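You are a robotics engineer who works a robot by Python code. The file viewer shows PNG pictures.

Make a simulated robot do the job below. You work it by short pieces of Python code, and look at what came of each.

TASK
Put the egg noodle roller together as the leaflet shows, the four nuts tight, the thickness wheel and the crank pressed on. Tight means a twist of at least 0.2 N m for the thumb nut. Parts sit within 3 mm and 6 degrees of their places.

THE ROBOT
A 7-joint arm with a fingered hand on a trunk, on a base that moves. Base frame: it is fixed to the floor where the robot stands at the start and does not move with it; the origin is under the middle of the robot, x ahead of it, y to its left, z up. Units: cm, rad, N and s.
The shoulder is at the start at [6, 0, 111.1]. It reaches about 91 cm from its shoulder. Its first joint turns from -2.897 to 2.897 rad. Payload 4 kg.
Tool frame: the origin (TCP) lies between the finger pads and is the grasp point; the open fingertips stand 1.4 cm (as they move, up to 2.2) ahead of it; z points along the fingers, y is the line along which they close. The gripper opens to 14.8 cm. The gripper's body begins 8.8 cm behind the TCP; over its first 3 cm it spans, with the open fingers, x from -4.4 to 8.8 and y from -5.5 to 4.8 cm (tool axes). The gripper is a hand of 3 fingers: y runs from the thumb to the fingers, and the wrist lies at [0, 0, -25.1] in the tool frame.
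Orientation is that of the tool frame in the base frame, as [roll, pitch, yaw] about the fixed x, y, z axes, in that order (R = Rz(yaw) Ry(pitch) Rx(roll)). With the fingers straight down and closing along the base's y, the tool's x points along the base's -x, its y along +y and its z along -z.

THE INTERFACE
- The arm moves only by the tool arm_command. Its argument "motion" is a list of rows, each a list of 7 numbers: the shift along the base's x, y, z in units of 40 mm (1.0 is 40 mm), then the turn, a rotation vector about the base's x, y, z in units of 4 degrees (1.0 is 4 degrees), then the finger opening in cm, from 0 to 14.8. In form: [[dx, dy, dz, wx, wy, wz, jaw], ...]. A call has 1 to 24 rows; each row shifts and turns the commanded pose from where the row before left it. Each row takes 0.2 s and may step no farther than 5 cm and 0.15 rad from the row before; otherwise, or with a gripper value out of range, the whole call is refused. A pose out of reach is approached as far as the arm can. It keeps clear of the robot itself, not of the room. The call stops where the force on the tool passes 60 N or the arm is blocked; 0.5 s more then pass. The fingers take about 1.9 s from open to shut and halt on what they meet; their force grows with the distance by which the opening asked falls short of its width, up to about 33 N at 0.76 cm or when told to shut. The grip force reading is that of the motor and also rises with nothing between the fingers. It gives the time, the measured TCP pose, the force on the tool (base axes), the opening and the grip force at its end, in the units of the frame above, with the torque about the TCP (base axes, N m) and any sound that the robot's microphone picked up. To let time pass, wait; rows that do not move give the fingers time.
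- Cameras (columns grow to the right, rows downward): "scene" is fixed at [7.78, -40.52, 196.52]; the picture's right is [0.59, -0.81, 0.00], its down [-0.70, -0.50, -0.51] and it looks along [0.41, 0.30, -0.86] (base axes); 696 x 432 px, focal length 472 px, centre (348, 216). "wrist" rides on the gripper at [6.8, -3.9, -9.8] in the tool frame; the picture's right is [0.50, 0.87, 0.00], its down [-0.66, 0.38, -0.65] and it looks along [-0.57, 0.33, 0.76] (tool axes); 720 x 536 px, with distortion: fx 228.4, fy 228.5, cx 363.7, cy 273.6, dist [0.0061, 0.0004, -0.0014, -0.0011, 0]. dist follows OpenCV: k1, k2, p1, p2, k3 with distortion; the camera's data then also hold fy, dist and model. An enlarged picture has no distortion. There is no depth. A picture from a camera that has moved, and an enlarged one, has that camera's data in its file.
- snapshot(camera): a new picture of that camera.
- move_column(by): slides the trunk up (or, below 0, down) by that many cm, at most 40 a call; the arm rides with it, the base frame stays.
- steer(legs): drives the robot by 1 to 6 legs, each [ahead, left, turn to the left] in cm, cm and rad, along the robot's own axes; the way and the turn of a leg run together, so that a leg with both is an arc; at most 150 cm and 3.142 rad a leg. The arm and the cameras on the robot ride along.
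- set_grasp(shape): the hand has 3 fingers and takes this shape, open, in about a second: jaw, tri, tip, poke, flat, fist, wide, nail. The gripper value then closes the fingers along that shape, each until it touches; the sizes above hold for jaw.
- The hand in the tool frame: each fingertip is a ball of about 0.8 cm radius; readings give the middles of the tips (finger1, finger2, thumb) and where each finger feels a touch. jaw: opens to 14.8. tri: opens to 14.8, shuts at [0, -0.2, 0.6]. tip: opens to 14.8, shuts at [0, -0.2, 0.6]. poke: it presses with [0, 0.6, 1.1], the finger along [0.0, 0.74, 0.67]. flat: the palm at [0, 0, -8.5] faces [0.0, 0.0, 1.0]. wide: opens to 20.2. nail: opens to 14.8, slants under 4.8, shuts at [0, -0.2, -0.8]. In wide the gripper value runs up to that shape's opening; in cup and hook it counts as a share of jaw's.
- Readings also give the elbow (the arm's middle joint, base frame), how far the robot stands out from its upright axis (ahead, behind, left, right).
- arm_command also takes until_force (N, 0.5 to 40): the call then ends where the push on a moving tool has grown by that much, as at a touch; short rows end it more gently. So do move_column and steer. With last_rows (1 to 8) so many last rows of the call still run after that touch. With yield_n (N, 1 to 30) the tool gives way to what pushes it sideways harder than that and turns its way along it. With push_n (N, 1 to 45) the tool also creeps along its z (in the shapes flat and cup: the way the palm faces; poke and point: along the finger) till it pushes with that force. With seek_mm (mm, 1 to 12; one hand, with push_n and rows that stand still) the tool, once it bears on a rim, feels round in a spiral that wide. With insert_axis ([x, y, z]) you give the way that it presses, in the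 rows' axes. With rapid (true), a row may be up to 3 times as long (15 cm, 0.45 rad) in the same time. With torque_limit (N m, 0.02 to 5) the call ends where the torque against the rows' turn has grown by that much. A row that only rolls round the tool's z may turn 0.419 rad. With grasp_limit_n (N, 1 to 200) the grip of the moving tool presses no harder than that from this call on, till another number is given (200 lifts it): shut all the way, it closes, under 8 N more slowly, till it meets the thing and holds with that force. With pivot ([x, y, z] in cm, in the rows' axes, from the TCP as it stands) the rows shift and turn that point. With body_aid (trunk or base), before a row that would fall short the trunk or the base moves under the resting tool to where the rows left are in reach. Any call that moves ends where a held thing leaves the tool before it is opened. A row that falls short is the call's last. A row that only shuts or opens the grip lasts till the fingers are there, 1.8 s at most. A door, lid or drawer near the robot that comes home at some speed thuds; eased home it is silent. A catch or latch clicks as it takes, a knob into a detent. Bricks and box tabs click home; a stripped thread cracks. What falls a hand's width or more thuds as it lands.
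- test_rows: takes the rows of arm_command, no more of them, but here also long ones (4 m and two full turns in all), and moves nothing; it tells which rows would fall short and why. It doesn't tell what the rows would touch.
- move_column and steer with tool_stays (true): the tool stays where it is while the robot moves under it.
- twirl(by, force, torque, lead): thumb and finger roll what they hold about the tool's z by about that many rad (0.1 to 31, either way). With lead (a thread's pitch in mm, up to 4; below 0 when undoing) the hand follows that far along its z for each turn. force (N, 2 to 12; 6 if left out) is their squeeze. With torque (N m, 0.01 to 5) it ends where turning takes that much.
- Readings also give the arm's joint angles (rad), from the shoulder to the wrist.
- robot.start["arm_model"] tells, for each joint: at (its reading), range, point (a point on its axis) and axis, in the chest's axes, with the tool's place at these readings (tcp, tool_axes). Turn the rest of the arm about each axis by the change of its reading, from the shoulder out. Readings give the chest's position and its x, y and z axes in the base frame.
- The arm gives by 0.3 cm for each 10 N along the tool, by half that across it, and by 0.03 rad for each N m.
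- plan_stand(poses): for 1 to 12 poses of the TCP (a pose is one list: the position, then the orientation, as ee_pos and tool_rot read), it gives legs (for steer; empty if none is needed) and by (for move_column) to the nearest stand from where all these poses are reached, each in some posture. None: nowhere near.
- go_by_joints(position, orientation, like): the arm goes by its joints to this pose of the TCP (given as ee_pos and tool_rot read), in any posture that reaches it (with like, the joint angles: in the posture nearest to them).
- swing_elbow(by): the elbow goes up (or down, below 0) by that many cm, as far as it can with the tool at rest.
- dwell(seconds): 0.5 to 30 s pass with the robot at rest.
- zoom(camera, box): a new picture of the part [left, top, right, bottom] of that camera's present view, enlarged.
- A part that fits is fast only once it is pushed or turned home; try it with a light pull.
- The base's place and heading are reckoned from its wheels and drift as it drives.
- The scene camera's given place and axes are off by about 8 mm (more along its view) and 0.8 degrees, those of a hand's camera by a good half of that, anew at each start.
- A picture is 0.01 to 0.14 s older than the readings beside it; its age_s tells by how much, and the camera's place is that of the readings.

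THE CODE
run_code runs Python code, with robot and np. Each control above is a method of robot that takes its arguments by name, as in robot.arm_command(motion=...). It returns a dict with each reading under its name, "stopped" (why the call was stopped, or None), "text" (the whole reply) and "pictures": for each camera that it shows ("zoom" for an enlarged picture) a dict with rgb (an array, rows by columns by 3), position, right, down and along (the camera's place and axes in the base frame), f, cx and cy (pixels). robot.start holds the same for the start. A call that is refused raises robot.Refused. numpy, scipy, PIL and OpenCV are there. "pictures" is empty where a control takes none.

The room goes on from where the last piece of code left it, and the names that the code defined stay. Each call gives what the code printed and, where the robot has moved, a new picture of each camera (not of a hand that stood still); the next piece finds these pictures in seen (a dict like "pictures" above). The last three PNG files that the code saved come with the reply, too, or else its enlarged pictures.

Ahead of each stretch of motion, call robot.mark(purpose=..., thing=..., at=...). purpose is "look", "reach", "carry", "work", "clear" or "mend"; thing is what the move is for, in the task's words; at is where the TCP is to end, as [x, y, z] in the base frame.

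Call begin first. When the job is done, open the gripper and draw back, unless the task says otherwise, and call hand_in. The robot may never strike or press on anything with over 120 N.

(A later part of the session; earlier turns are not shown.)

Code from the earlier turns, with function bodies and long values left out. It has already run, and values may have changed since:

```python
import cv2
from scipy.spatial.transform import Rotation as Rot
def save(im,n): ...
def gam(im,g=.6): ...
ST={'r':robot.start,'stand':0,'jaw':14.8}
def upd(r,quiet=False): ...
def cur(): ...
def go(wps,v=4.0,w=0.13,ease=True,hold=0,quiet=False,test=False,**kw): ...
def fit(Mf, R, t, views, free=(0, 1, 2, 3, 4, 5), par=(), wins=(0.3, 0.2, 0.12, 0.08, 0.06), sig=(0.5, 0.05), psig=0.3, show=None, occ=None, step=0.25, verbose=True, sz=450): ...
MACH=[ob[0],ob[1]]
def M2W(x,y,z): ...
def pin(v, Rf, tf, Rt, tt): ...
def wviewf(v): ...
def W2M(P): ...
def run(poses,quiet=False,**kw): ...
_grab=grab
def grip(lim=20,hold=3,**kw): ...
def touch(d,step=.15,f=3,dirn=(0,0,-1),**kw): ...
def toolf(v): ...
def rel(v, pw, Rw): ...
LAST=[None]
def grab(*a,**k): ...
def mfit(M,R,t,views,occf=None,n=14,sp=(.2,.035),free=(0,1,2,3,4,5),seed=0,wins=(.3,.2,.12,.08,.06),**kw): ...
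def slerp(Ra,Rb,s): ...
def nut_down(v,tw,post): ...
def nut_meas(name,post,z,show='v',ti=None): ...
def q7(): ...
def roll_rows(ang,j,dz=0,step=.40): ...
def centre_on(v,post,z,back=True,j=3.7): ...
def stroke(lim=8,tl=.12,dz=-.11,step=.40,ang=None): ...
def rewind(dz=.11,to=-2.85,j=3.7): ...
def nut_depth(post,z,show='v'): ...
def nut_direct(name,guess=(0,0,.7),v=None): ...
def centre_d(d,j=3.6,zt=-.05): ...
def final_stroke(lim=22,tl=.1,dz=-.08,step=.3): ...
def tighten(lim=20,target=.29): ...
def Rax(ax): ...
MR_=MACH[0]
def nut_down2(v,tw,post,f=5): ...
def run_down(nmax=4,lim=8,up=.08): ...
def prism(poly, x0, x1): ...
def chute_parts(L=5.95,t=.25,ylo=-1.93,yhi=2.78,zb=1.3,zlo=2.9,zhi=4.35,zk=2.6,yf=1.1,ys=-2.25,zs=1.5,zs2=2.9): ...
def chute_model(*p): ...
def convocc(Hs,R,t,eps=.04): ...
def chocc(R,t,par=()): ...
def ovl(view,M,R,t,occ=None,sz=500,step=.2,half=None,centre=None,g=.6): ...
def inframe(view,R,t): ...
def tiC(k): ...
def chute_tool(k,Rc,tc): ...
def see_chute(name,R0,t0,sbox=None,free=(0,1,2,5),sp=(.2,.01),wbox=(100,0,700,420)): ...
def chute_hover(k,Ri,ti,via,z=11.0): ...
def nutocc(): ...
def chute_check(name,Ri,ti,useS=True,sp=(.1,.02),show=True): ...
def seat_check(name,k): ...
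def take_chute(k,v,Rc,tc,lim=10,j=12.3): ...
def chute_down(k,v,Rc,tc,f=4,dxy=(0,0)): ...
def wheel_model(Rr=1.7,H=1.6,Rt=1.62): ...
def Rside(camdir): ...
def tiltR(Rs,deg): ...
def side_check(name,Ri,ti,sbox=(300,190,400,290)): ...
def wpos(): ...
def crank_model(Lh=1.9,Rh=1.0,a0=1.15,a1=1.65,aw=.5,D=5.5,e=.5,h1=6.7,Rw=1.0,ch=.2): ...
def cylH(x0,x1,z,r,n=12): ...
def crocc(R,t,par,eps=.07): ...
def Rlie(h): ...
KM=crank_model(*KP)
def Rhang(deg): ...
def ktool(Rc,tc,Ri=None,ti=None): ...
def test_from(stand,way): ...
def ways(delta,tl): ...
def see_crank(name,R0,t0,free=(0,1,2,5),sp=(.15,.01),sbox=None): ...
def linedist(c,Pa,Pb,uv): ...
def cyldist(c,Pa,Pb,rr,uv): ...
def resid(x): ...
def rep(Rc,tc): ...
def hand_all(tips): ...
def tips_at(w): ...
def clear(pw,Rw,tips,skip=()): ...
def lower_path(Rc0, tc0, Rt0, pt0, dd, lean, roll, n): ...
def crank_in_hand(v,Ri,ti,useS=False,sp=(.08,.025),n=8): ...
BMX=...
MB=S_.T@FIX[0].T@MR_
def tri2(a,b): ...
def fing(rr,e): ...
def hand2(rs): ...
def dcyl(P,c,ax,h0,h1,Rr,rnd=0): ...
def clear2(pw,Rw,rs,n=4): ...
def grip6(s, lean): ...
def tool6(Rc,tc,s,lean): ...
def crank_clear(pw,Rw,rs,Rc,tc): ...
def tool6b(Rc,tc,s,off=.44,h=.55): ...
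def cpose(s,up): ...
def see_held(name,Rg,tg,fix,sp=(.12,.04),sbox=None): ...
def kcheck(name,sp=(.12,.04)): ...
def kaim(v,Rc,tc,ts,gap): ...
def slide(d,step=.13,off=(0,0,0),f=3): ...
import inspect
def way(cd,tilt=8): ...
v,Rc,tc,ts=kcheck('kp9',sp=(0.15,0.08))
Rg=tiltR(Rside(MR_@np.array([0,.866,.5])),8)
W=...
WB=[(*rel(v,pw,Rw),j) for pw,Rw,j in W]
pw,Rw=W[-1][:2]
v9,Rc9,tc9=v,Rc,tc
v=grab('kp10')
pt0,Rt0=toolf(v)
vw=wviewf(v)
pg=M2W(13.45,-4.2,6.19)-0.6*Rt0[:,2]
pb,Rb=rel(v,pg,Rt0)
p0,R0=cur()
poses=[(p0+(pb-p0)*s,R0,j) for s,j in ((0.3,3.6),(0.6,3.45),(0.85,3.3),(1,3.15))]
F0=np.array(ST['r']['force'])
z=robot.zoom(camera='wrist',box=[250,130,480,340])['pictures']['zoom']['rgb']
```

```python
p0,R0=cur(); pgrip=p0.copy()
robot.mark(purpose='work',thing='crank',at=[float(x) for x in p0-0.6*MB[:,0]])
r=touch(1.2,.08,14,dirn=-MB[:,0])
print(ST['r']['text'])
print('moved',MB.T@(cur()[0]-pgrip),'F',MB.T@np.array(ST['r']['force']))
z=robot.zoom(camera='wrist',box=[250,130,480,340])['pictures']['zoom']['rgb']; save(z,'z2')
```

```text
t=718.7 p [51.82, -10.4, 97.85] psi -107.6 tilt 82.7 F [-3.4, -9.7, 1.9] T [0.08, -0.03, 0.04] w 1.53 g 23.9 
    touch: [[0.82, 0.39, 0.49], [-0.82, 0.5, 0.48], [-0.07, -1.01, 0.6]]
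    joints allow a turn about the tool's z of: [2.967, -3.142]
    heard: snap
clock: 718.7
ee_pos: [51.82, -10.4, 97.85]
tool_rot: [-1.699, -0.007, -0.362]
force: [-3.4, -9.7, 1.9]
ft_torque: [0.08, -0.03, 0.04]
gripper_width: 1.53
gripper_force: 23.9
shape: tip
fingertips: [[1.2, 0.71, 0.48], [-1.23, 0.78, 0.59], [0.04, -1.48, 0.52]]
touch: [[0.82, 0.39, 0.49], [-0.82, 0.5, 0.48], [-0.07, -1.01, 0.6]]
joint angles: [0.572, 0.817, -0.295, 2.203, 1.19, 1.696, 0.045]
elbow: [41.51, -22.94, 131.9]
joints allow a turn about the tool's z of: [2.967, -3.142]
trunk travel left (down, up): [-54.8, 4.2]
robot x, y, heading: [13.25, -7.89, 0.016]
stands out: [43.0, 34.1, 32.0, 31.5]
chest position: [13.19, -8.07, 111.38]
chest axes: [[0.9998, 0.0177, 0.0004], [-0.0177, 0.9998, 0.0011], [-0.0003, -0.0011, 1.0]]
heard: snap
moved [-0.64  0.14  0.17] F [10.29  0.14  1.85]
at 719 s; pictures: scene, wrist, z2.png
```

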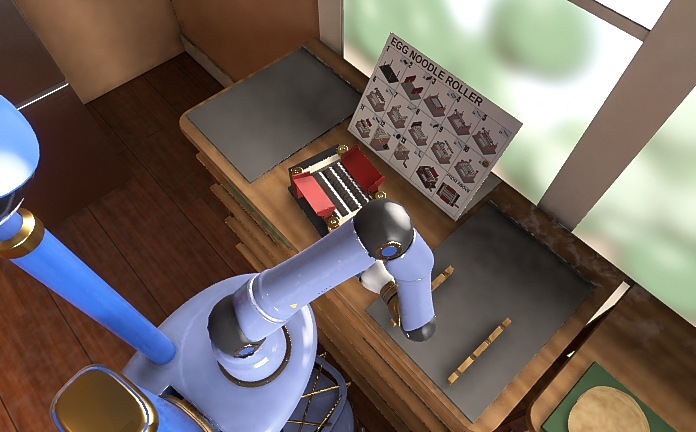

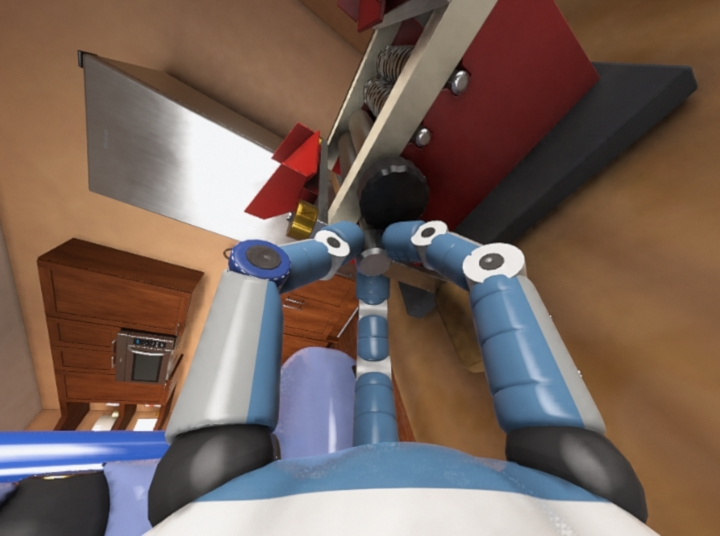

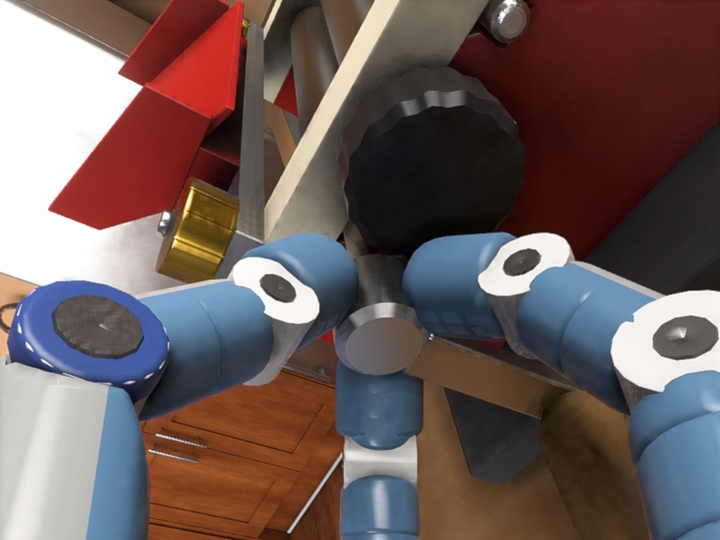

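```python
phome=cur()[0].copy()
robot.mark(purpose='work',thing='crank',at=[float(x) for x in phome+0.3*MB[:,0]])
r=touch(.8,.08,14.5,dirn=MB[:,0])
print('moved',MB.T@(cur()[0]-phome),'F',MB.T@np.array(ST['r']['force']),ST['r']['fingertips'])
z=robot.zoom(camera='wrist',box=[250,130,480,340])['pictures']['zoom']['rgb']; save(z,'z2')
```

```text
t=721.2 p [51.67, -10.6, 97.74] psi -107.2 tilt 82.8 F [1.8, 0.8, 0.5] T [0.04, -0.02, -0.01] w 1.48 g 16.9 
    touch: [[0.76, 0.41, 0.47], [-0.93, 0.37, 0.54], [-0.12, -1.08, 0.6]]
    joints allow a turn about the tool's z of: [2.967, -3.142]
moved [ 0.24 -0.07 -0.11] F [-1.37  1.41  0.52] [[1.15, 0.6, 0.44], [-1.28, 0.7, 0.6], [-0.01, -1.59, 0.59]]
at 721 s; pictures: scene, wrist, z2.png
```

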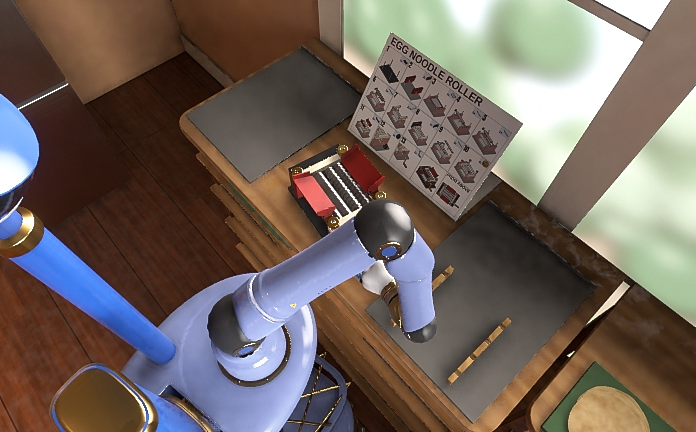

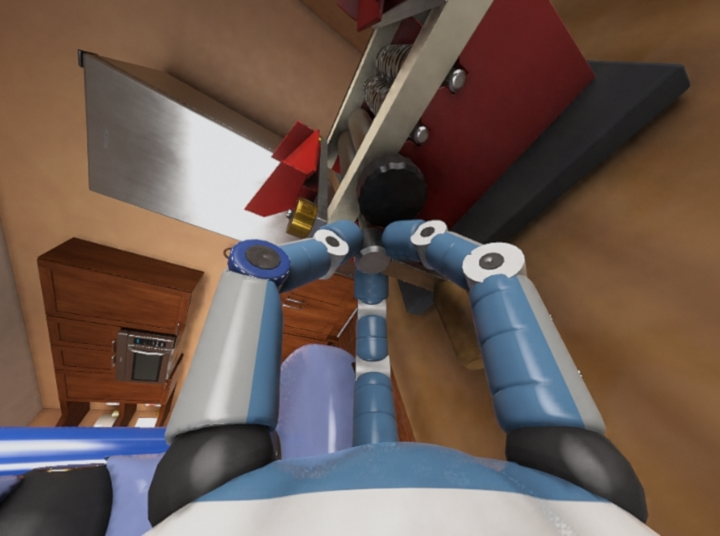

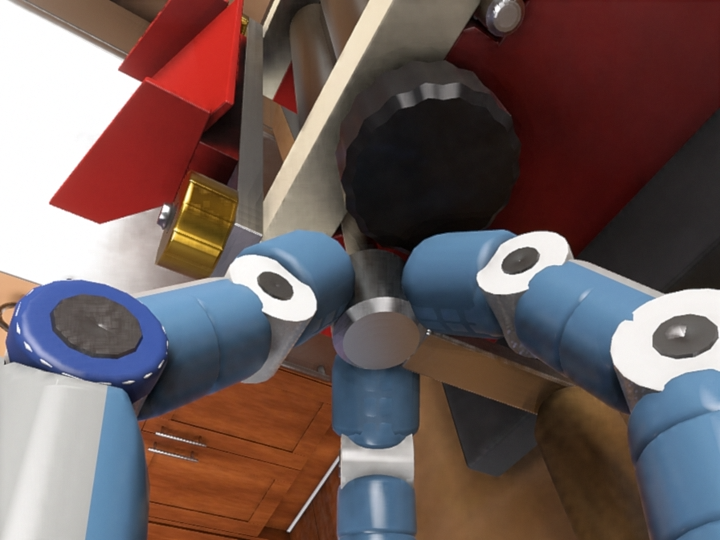

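```python
p1=cur()[0].copy()
d=MB[:,0]*0.125/4
rows=[[float(d[0]),float(d[1]),float(d[2]),0,0,0,0.0]]*2+[[0,0,0,0,0,0,0.0]]*3
r=upd(robot.arm_command(motion=rows))
print('moved',MB.T@(cur()[0]-p1),'F',MB.T@np.array(ST['r']['force']),ST['r']['fingertips'])
z=robot.zoom(camera='wrist',box=[250,130,480,340])['pictures']['zoom']['rgb']; save(z,'z2')
```

```text
t=722.4 p [51.61, -10.63, 97.85] psi -107.0 tilt 82.9 F [2.7, 3.2, 1.1] T [0.09, -0.06, 0.02] w 1.49 g 24.0 
    mean force: [2.51, 2.8, 1.67]
    touch: [[0.77, 0.36, 0.51], [-0.89, 0.35, 0.5], [-0.11, -1.04, 0.61]]
    joints allow a turn about the tool's z of: [2.967, -3.142]
moved [ 0.05 -0.05  0.11] F [-3.93  1.43  1.13] [[1.15, 0.6, 0.44], [-1.28, 0.7, 0.6], [-0.01, -1.59, 0.59]]
at 722 s; pictures: scene, wrist, z2.png
```

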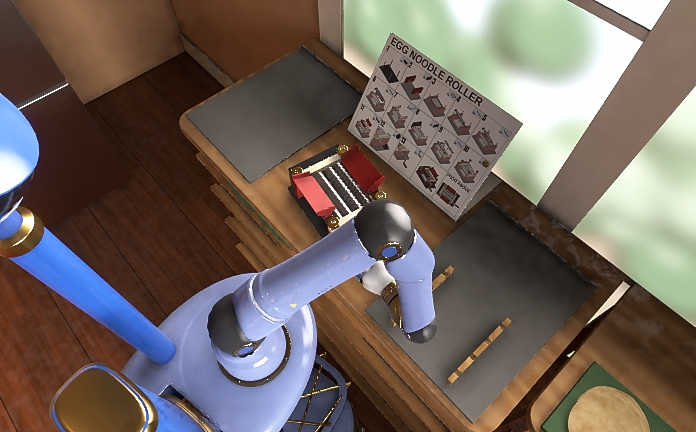

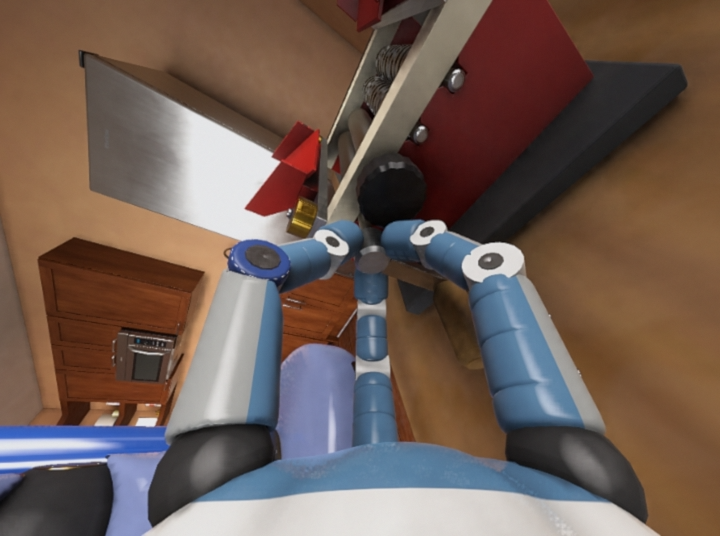

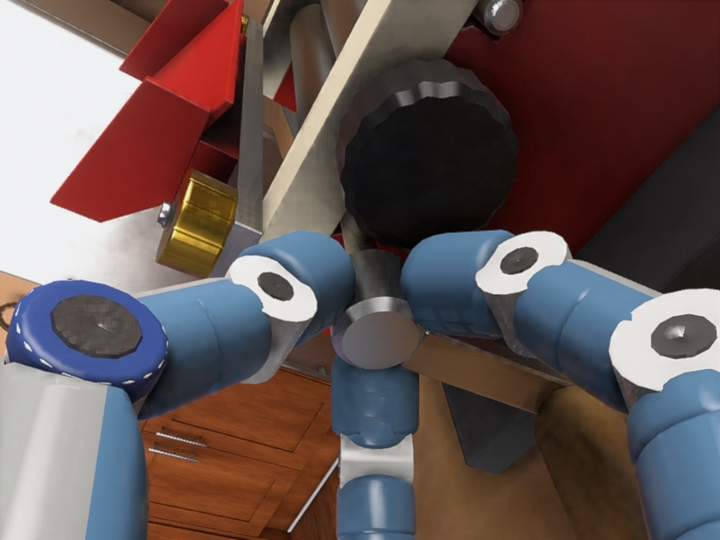

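```python
p1,R1=cur()
d=-MB[:,0]*0.25/4
Rend=Rot.from_rotvec(MB[:,1]*np.radians(-22)).as_matrix()@R1
print(MB.T@R1[:,2],MB.T@Rend[:,2])
WB=[(p1+3.0*MB[:,0]+np.array([0,0,0.5]),R1,3.8),(p1+8*MB[:,0]+np.array([0,0,5]),slerp(R1,Rend,0.4),6),(p1+17*MB[:,0]+1.0*MB[:,1]+np.array([0,0,14]),Rend,9)]
print([np.round(x[0],1) for x in WB])
go(WB,v=3.5,test=True)
```

```text
[-0.99  0.01 -0.12] [-0.88  0.01 -0.48]
[array([ 50.6, -13.4,  98.4]), array([ 48.9, -18.1, 102.9]), array([ 46.7, -26.9, 111.9])]
10 every row is in reach
fingertips at the last pose, as now bent (base frame): [[47.8, -27.4, 111.1], [45.5, -26.5, 111.0], [47.1, -25.9, 113.0]]
at 722 s; pictures: scene, wrist
```

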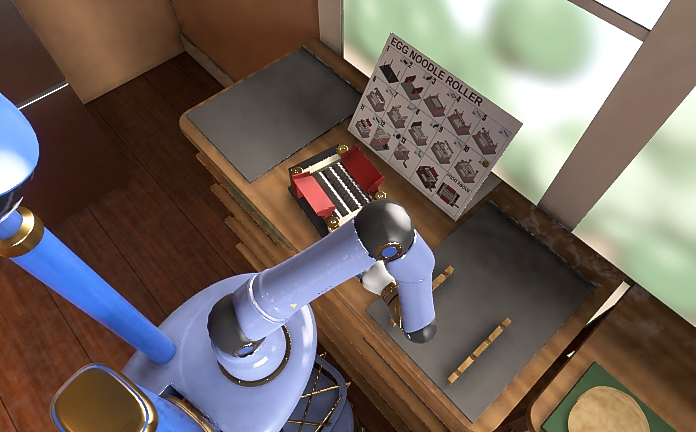

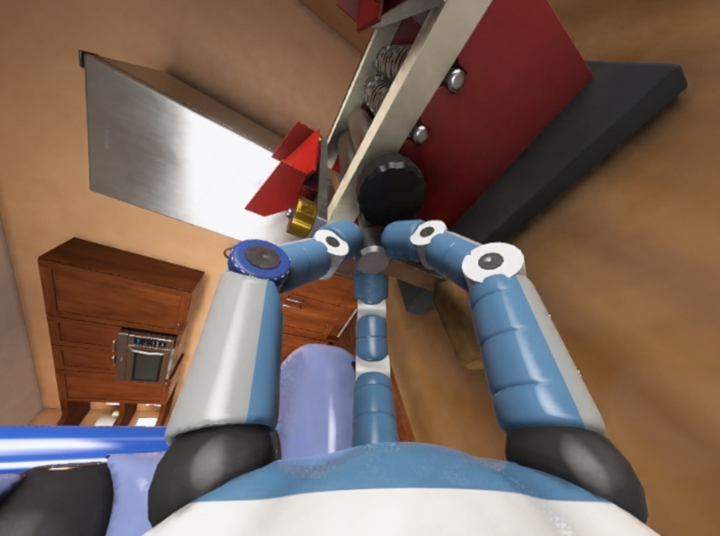

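```python
robot.mark(purpose='clear',thing='crank',at=[float(x) for x in WB[-1][0]])
rows=[[float(d[0]),float(d[1]),float(d[2]),0,0,0,0.0],[0,0,0,0,0,0,3.7]]
ST['jaw']=3.7
r=upd(robot.arm_command(motion=rows))
print(ST['r']['fingertips'])
v=grab('kp11')
pt0,Rt0=toolf(v); print(W2M(pt0))
vw=wviewf(v)
Rh=Rhang(90); th=M2W(11.85,-4.15,6.22)
save(np.hstack([ovl(vw,KM,Rh,th,sz=700,half=5),ovl(vw,BMX,MR_,MACH[1],sz=700,half=8,centre=M2W(10,-1,6))]),'v')
```

```text
t=723.7 p [51.62, -10.64, 97.82] psi -107.3 tilt 82.7 F [0.2, -0.3, 0.2] T [-0.01, 0.0, 0.0] w 3.84 g 0.1 
    joints allow a turn about the tool's z of: [2.967, -3.142]
[[2.17, 1.2, 0.47], [-2.17, 1.34, 0.53], [0.06, -2.67, 0.49]]
[13.8  -4.11  6.19]
at 724 s; pictures: scene, wrist, v.png
```

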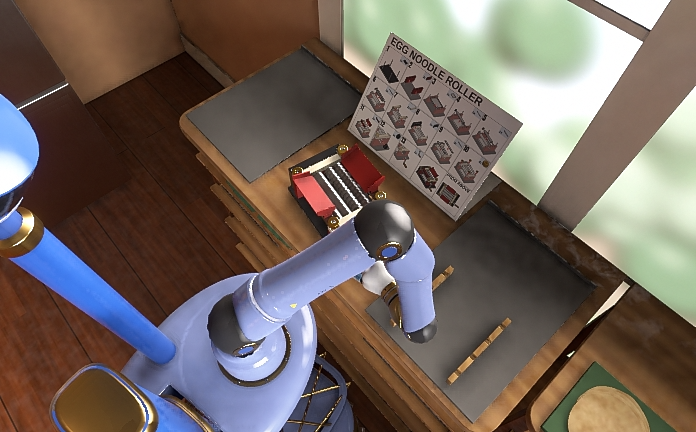

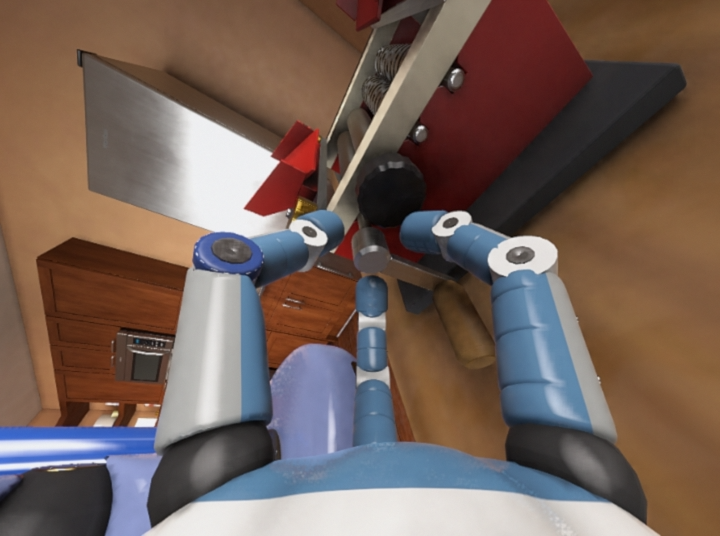

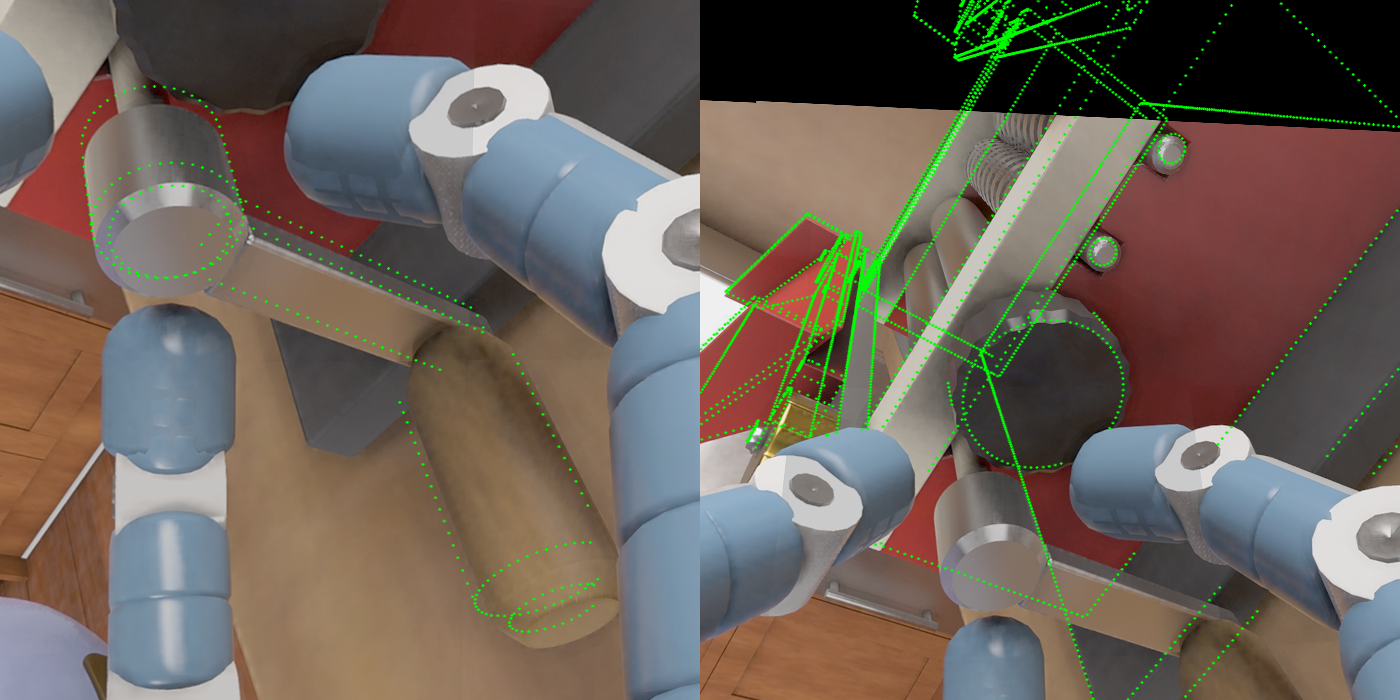

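```python
try:
    out=mfit(KM,Rh,M2W(12.05,-4.15,6.2),[vw],n=6,sp=(0.1,0.02),step=0.12,sig=(0.3,0.1),wins=(0.25,0.15,0.08,0.05))
    print(W2M(out[1]),MR_.T@out[0][:,0],MR_.T@(-out[0][:,2]))
except Exception as e: print('ERR',e)
p1,R1=cur()
WB[0]=(p1+3.0*MB[:,0]+np.array([0,0,0.5]),R1,3.8)
r=go(WB,v=3.5)
z=robot.zoom(camera='scene',box=[275,135,415,275])['pictures']['zoom']['rgb']; save(z,'z')
z=robot.zoom(camera='scene',box=[330,205,410,275])['pictures']['zoom']['rgb']; save(z,'z2')
```

```text
scores [137, 136, 136, 136, 136, 136] spread of best 3 [0. 0. 0.]
[12.17 -4.2   6.19] [ 1.    0.   -0.01] [-0.01  0.02 -1.  ]
t=725.8 p [46.56, -26.99, 111.83] psi -109.5 tilt 61.2 F [0.0, 0.4, -0.7] T [0.02, 0.01, -0.02] w 8.82 g 0.1 
    joints allow a turn about the tool's z of: [2.618, -3.665]
at 726 s; pictures: scene, wrist, z.png, z2.png
```

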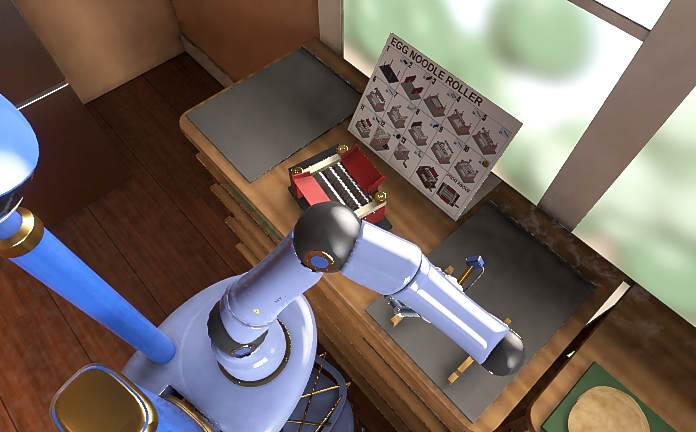

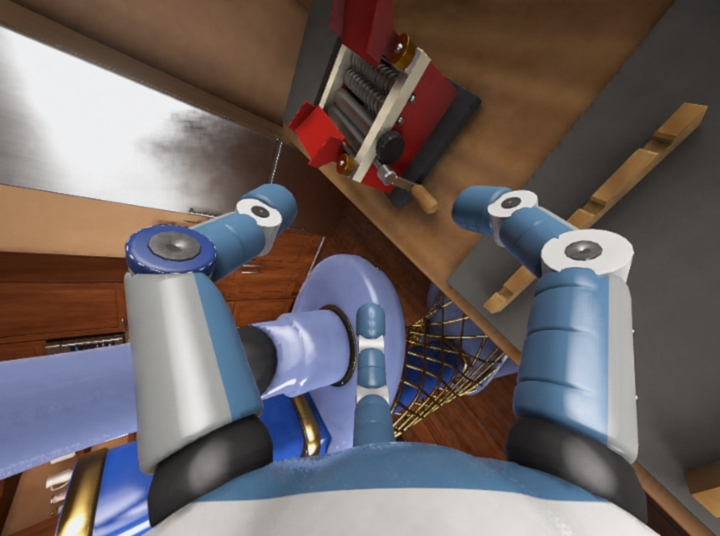

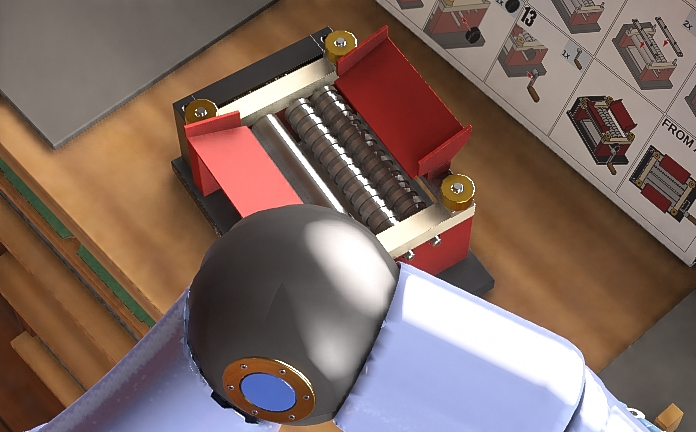

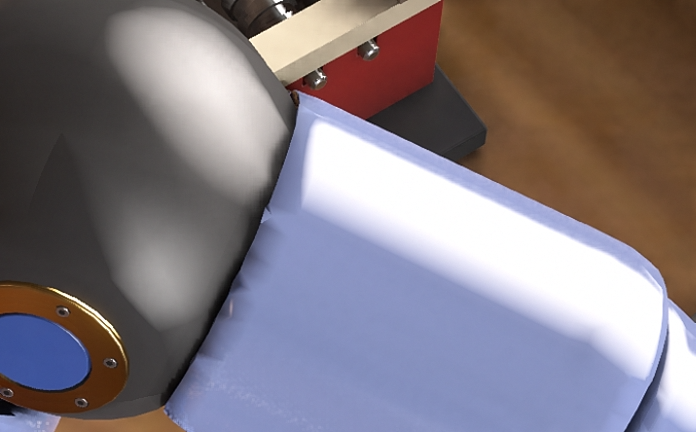

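```python
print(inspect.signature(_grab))
v12=grab('kp12',wbox=(250,0,500,240),wk=6,sbox=(275,135,415,275))
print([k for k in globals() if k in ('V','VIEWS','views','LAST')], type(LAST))
w12=wviewf(v12)
Rh=Rhang(90); th=M2W(12.0,-4.15,6.22)
save(np.hstack([ovl(w12,KM,Rh,th,sz=700,half=5),ovl(w12,BMX,MR_,MACH[1],sz=700,half=14,centre=M2W(6,0,6))]),'v')
z=robot.zoom(camera='wrist',box=[270,0,490,230])['pictures']['zoom']['rgb']; save(z,'z')
z=robot.zoom(camera='scene',box=[385,140,475,220])['pictures']['zoom']['rgb']; save(z,'z2')
```

```text
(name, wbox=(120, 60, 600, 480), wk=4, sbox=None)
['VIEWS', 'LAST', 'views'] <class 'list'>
at 726 s; pictures: v.png, z.png, z2.png
```

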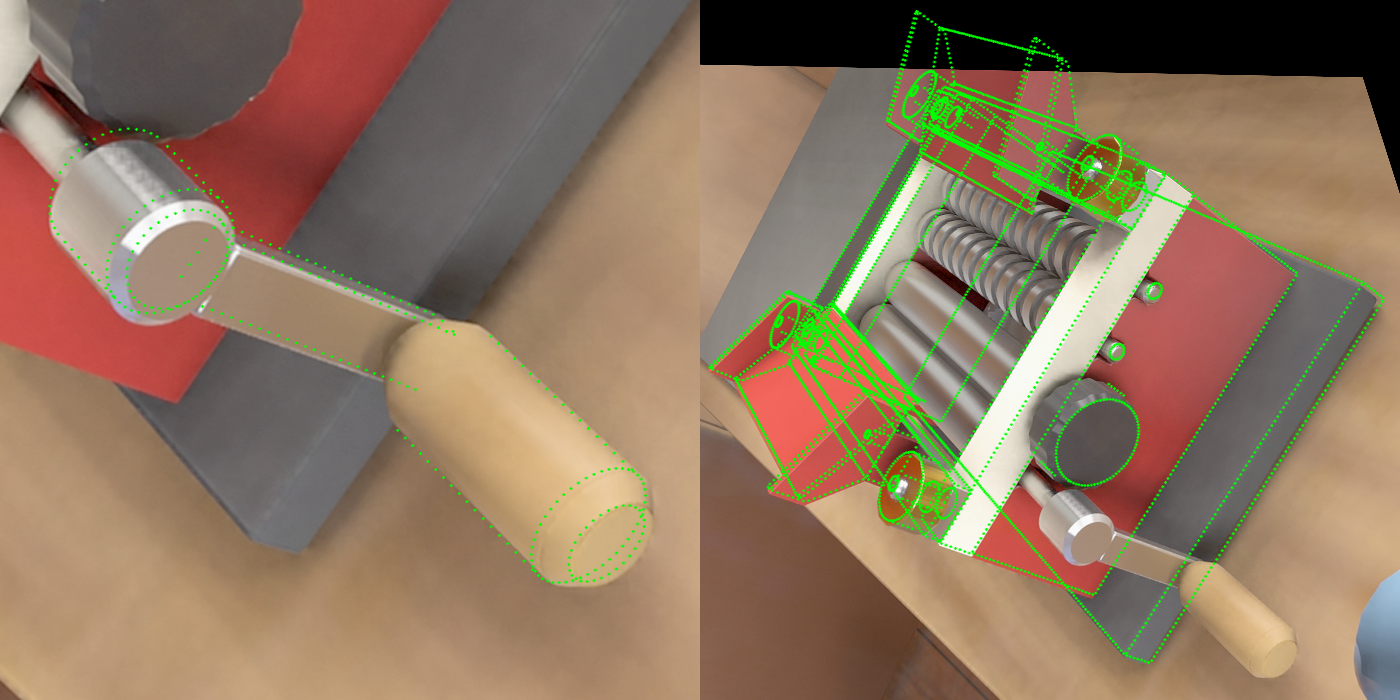

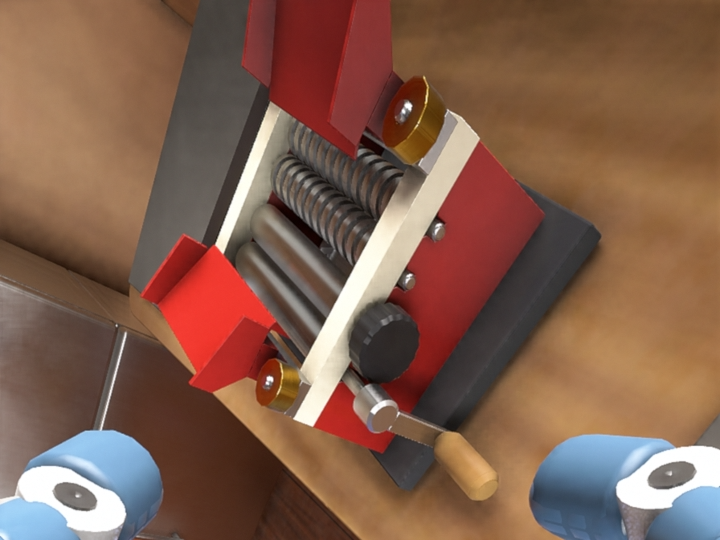

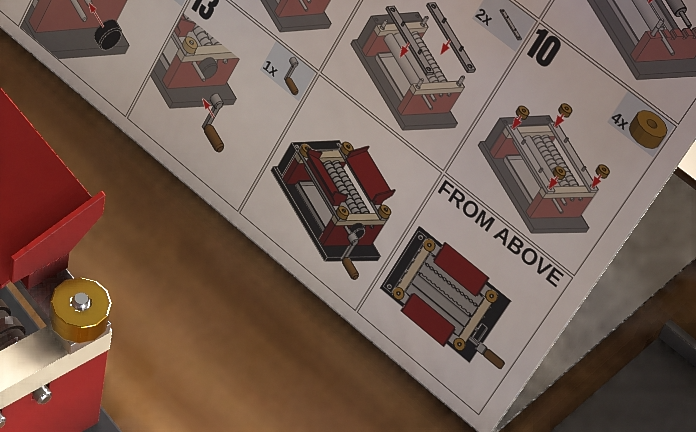

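```python
box=[430,165,466,216]
acc=[]
for i in range(6):
    zp=robot.zoom(camera='scene',box=[425,160,475,216])['pictures']['zoom']
    acc.append(zp['rgb'].astype(np.float32))
im=np.mean(acc,0).astype(np.uint8); print(im.shape,zp['f'],zp['cx'],zp['cy'])
save(cv2.resize(im,None,fx=2,fy=2,interpolation=cv2.INTER_CUBIC),'z')
out=mfit(KM,Rh,M2W(12.1,-4.15,6.2),[w12,vw],n=4,sp=(0.1,0.02),step=0.12,sig=(0.3,0.1),wins=(0.25,0.15,0.08,0.05))
print('crank, two views',W2M(out[1]),MR_.T@out[0][:,0],MR_.T@(-out[0][:,2]))
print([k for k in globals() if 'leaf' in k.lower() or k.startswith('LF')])
```

```text
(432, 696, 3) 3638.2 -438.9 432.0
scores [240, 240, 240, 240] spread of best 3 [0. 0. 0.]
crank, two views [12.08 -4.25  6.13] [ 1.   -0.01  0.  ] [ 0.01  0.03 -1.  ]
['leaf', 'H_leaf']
at 726 s; pictures: z.png
```

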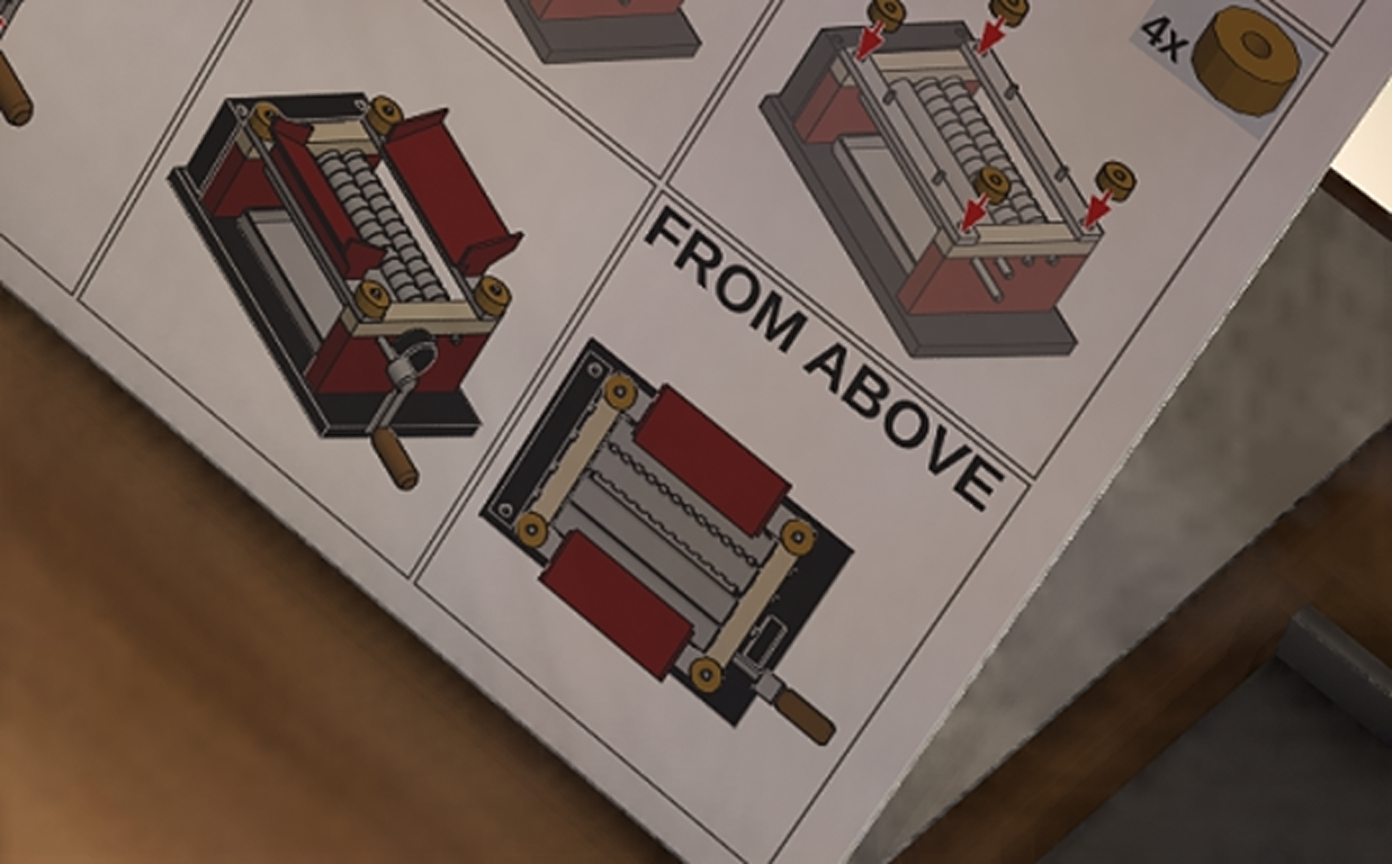

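```python
big=cv2.resize(im,None,fx=2,fy=2,interpolation=cv2.INTER_CUBIC)
src=np.float32([[620,391],[797,538],[706,675],[531,528]])
# refine on the gold discs
ref=[]
f=big.astype(np.float32)
for x,y in src:
    x=int(x);y=int(y);pch=f[y-22:y+23,x-22:x+23]
    g=np.clip((pch[...,0]-pch[...,2])/(pch[...,0]+10)-0.45,0,None)*(pch[...,1]>0.5*pch[...,0])
    m=cv2.morphologyEx((g>0.05).astype(np.uint8),cv2.MORPH_CLOSE,np.ones((3,3),np.uint8))
    pts=np.argwhere(m)[:,::-1]; hull=cv2.convexHull(pts.astype(np.int32)); M_=cv2.moments(hull)
    ref.append([x-22+M_['m10']/M_['m00'],y-22+M_['m01']/M_['m00']])
ref=np.float32(ref);print(ref)
S=36
def px(x,y): return ((x+15)*S,(11-y)*S)
dst=np.float32([px(-8.5,6.6),px(8.5,6.6),px(8.5,-6.6),px(-8.5,-6.6)])
Hh=cv2.getPerspectiveTransform(ref,dst)
rect=gam(cv2.warpPerspective(big,Hh,(36*S,22*S),flags=cv2.INTER_CUBIC),0.6).copy()
def rc(x0,x1,y0,y1): cv2.rectangle(rect,tuple(int(a) for a in px(x0,y0)),tuple(int(a) for a in px(x1,y1)),(0,255,0),1)
rc(12.1,14.0,-5.13,-3.13); rc(13.9,18.83,-5.13,-3.13); rc(10,11.69,-3.42,0.38); rc(-12.5,12.5,-8.3,8.3)
save(rect,'z')
```

```text
[[619.93 392.87]
 [796.86 537.54]
 [706.01 674.07]
 [532.34 529.25]]
at 726 s; pictures: z.png
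```

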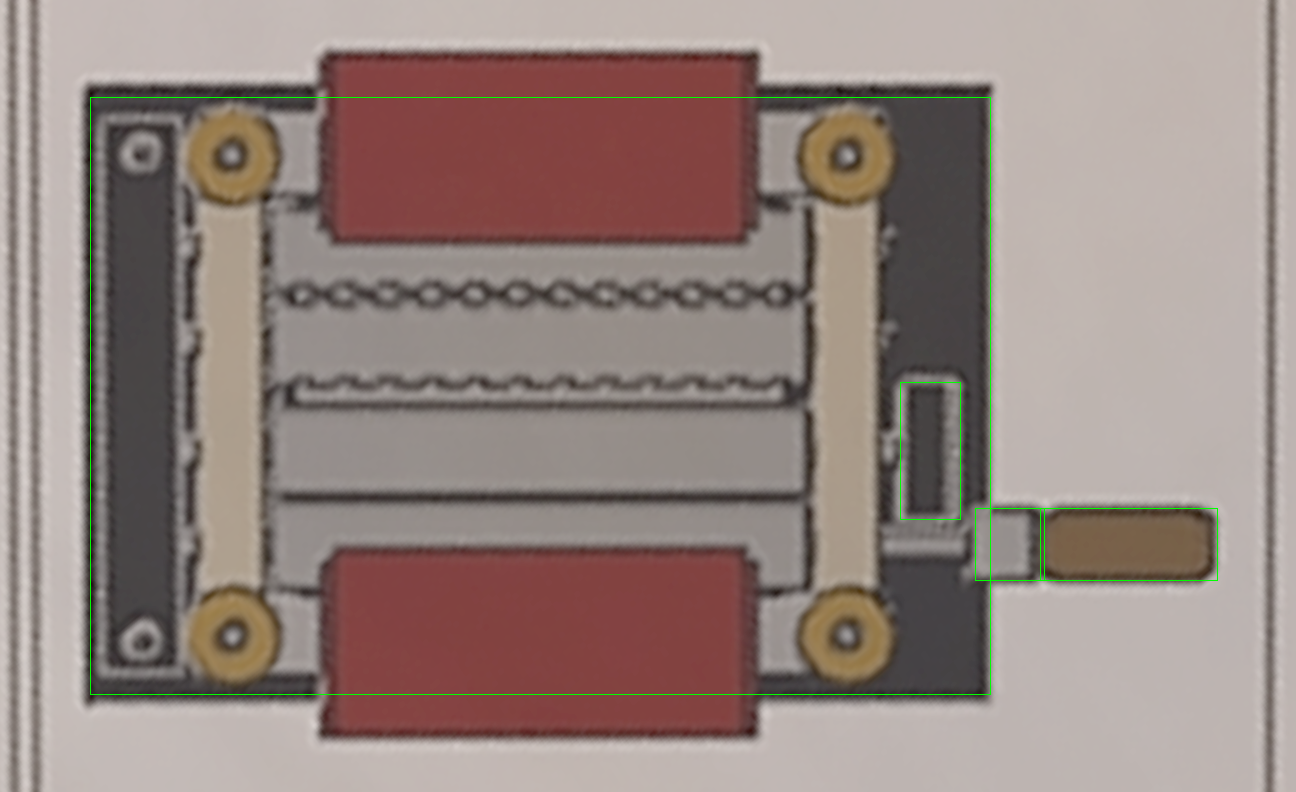

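Request:
hand_in()

```text
Handed in.
```

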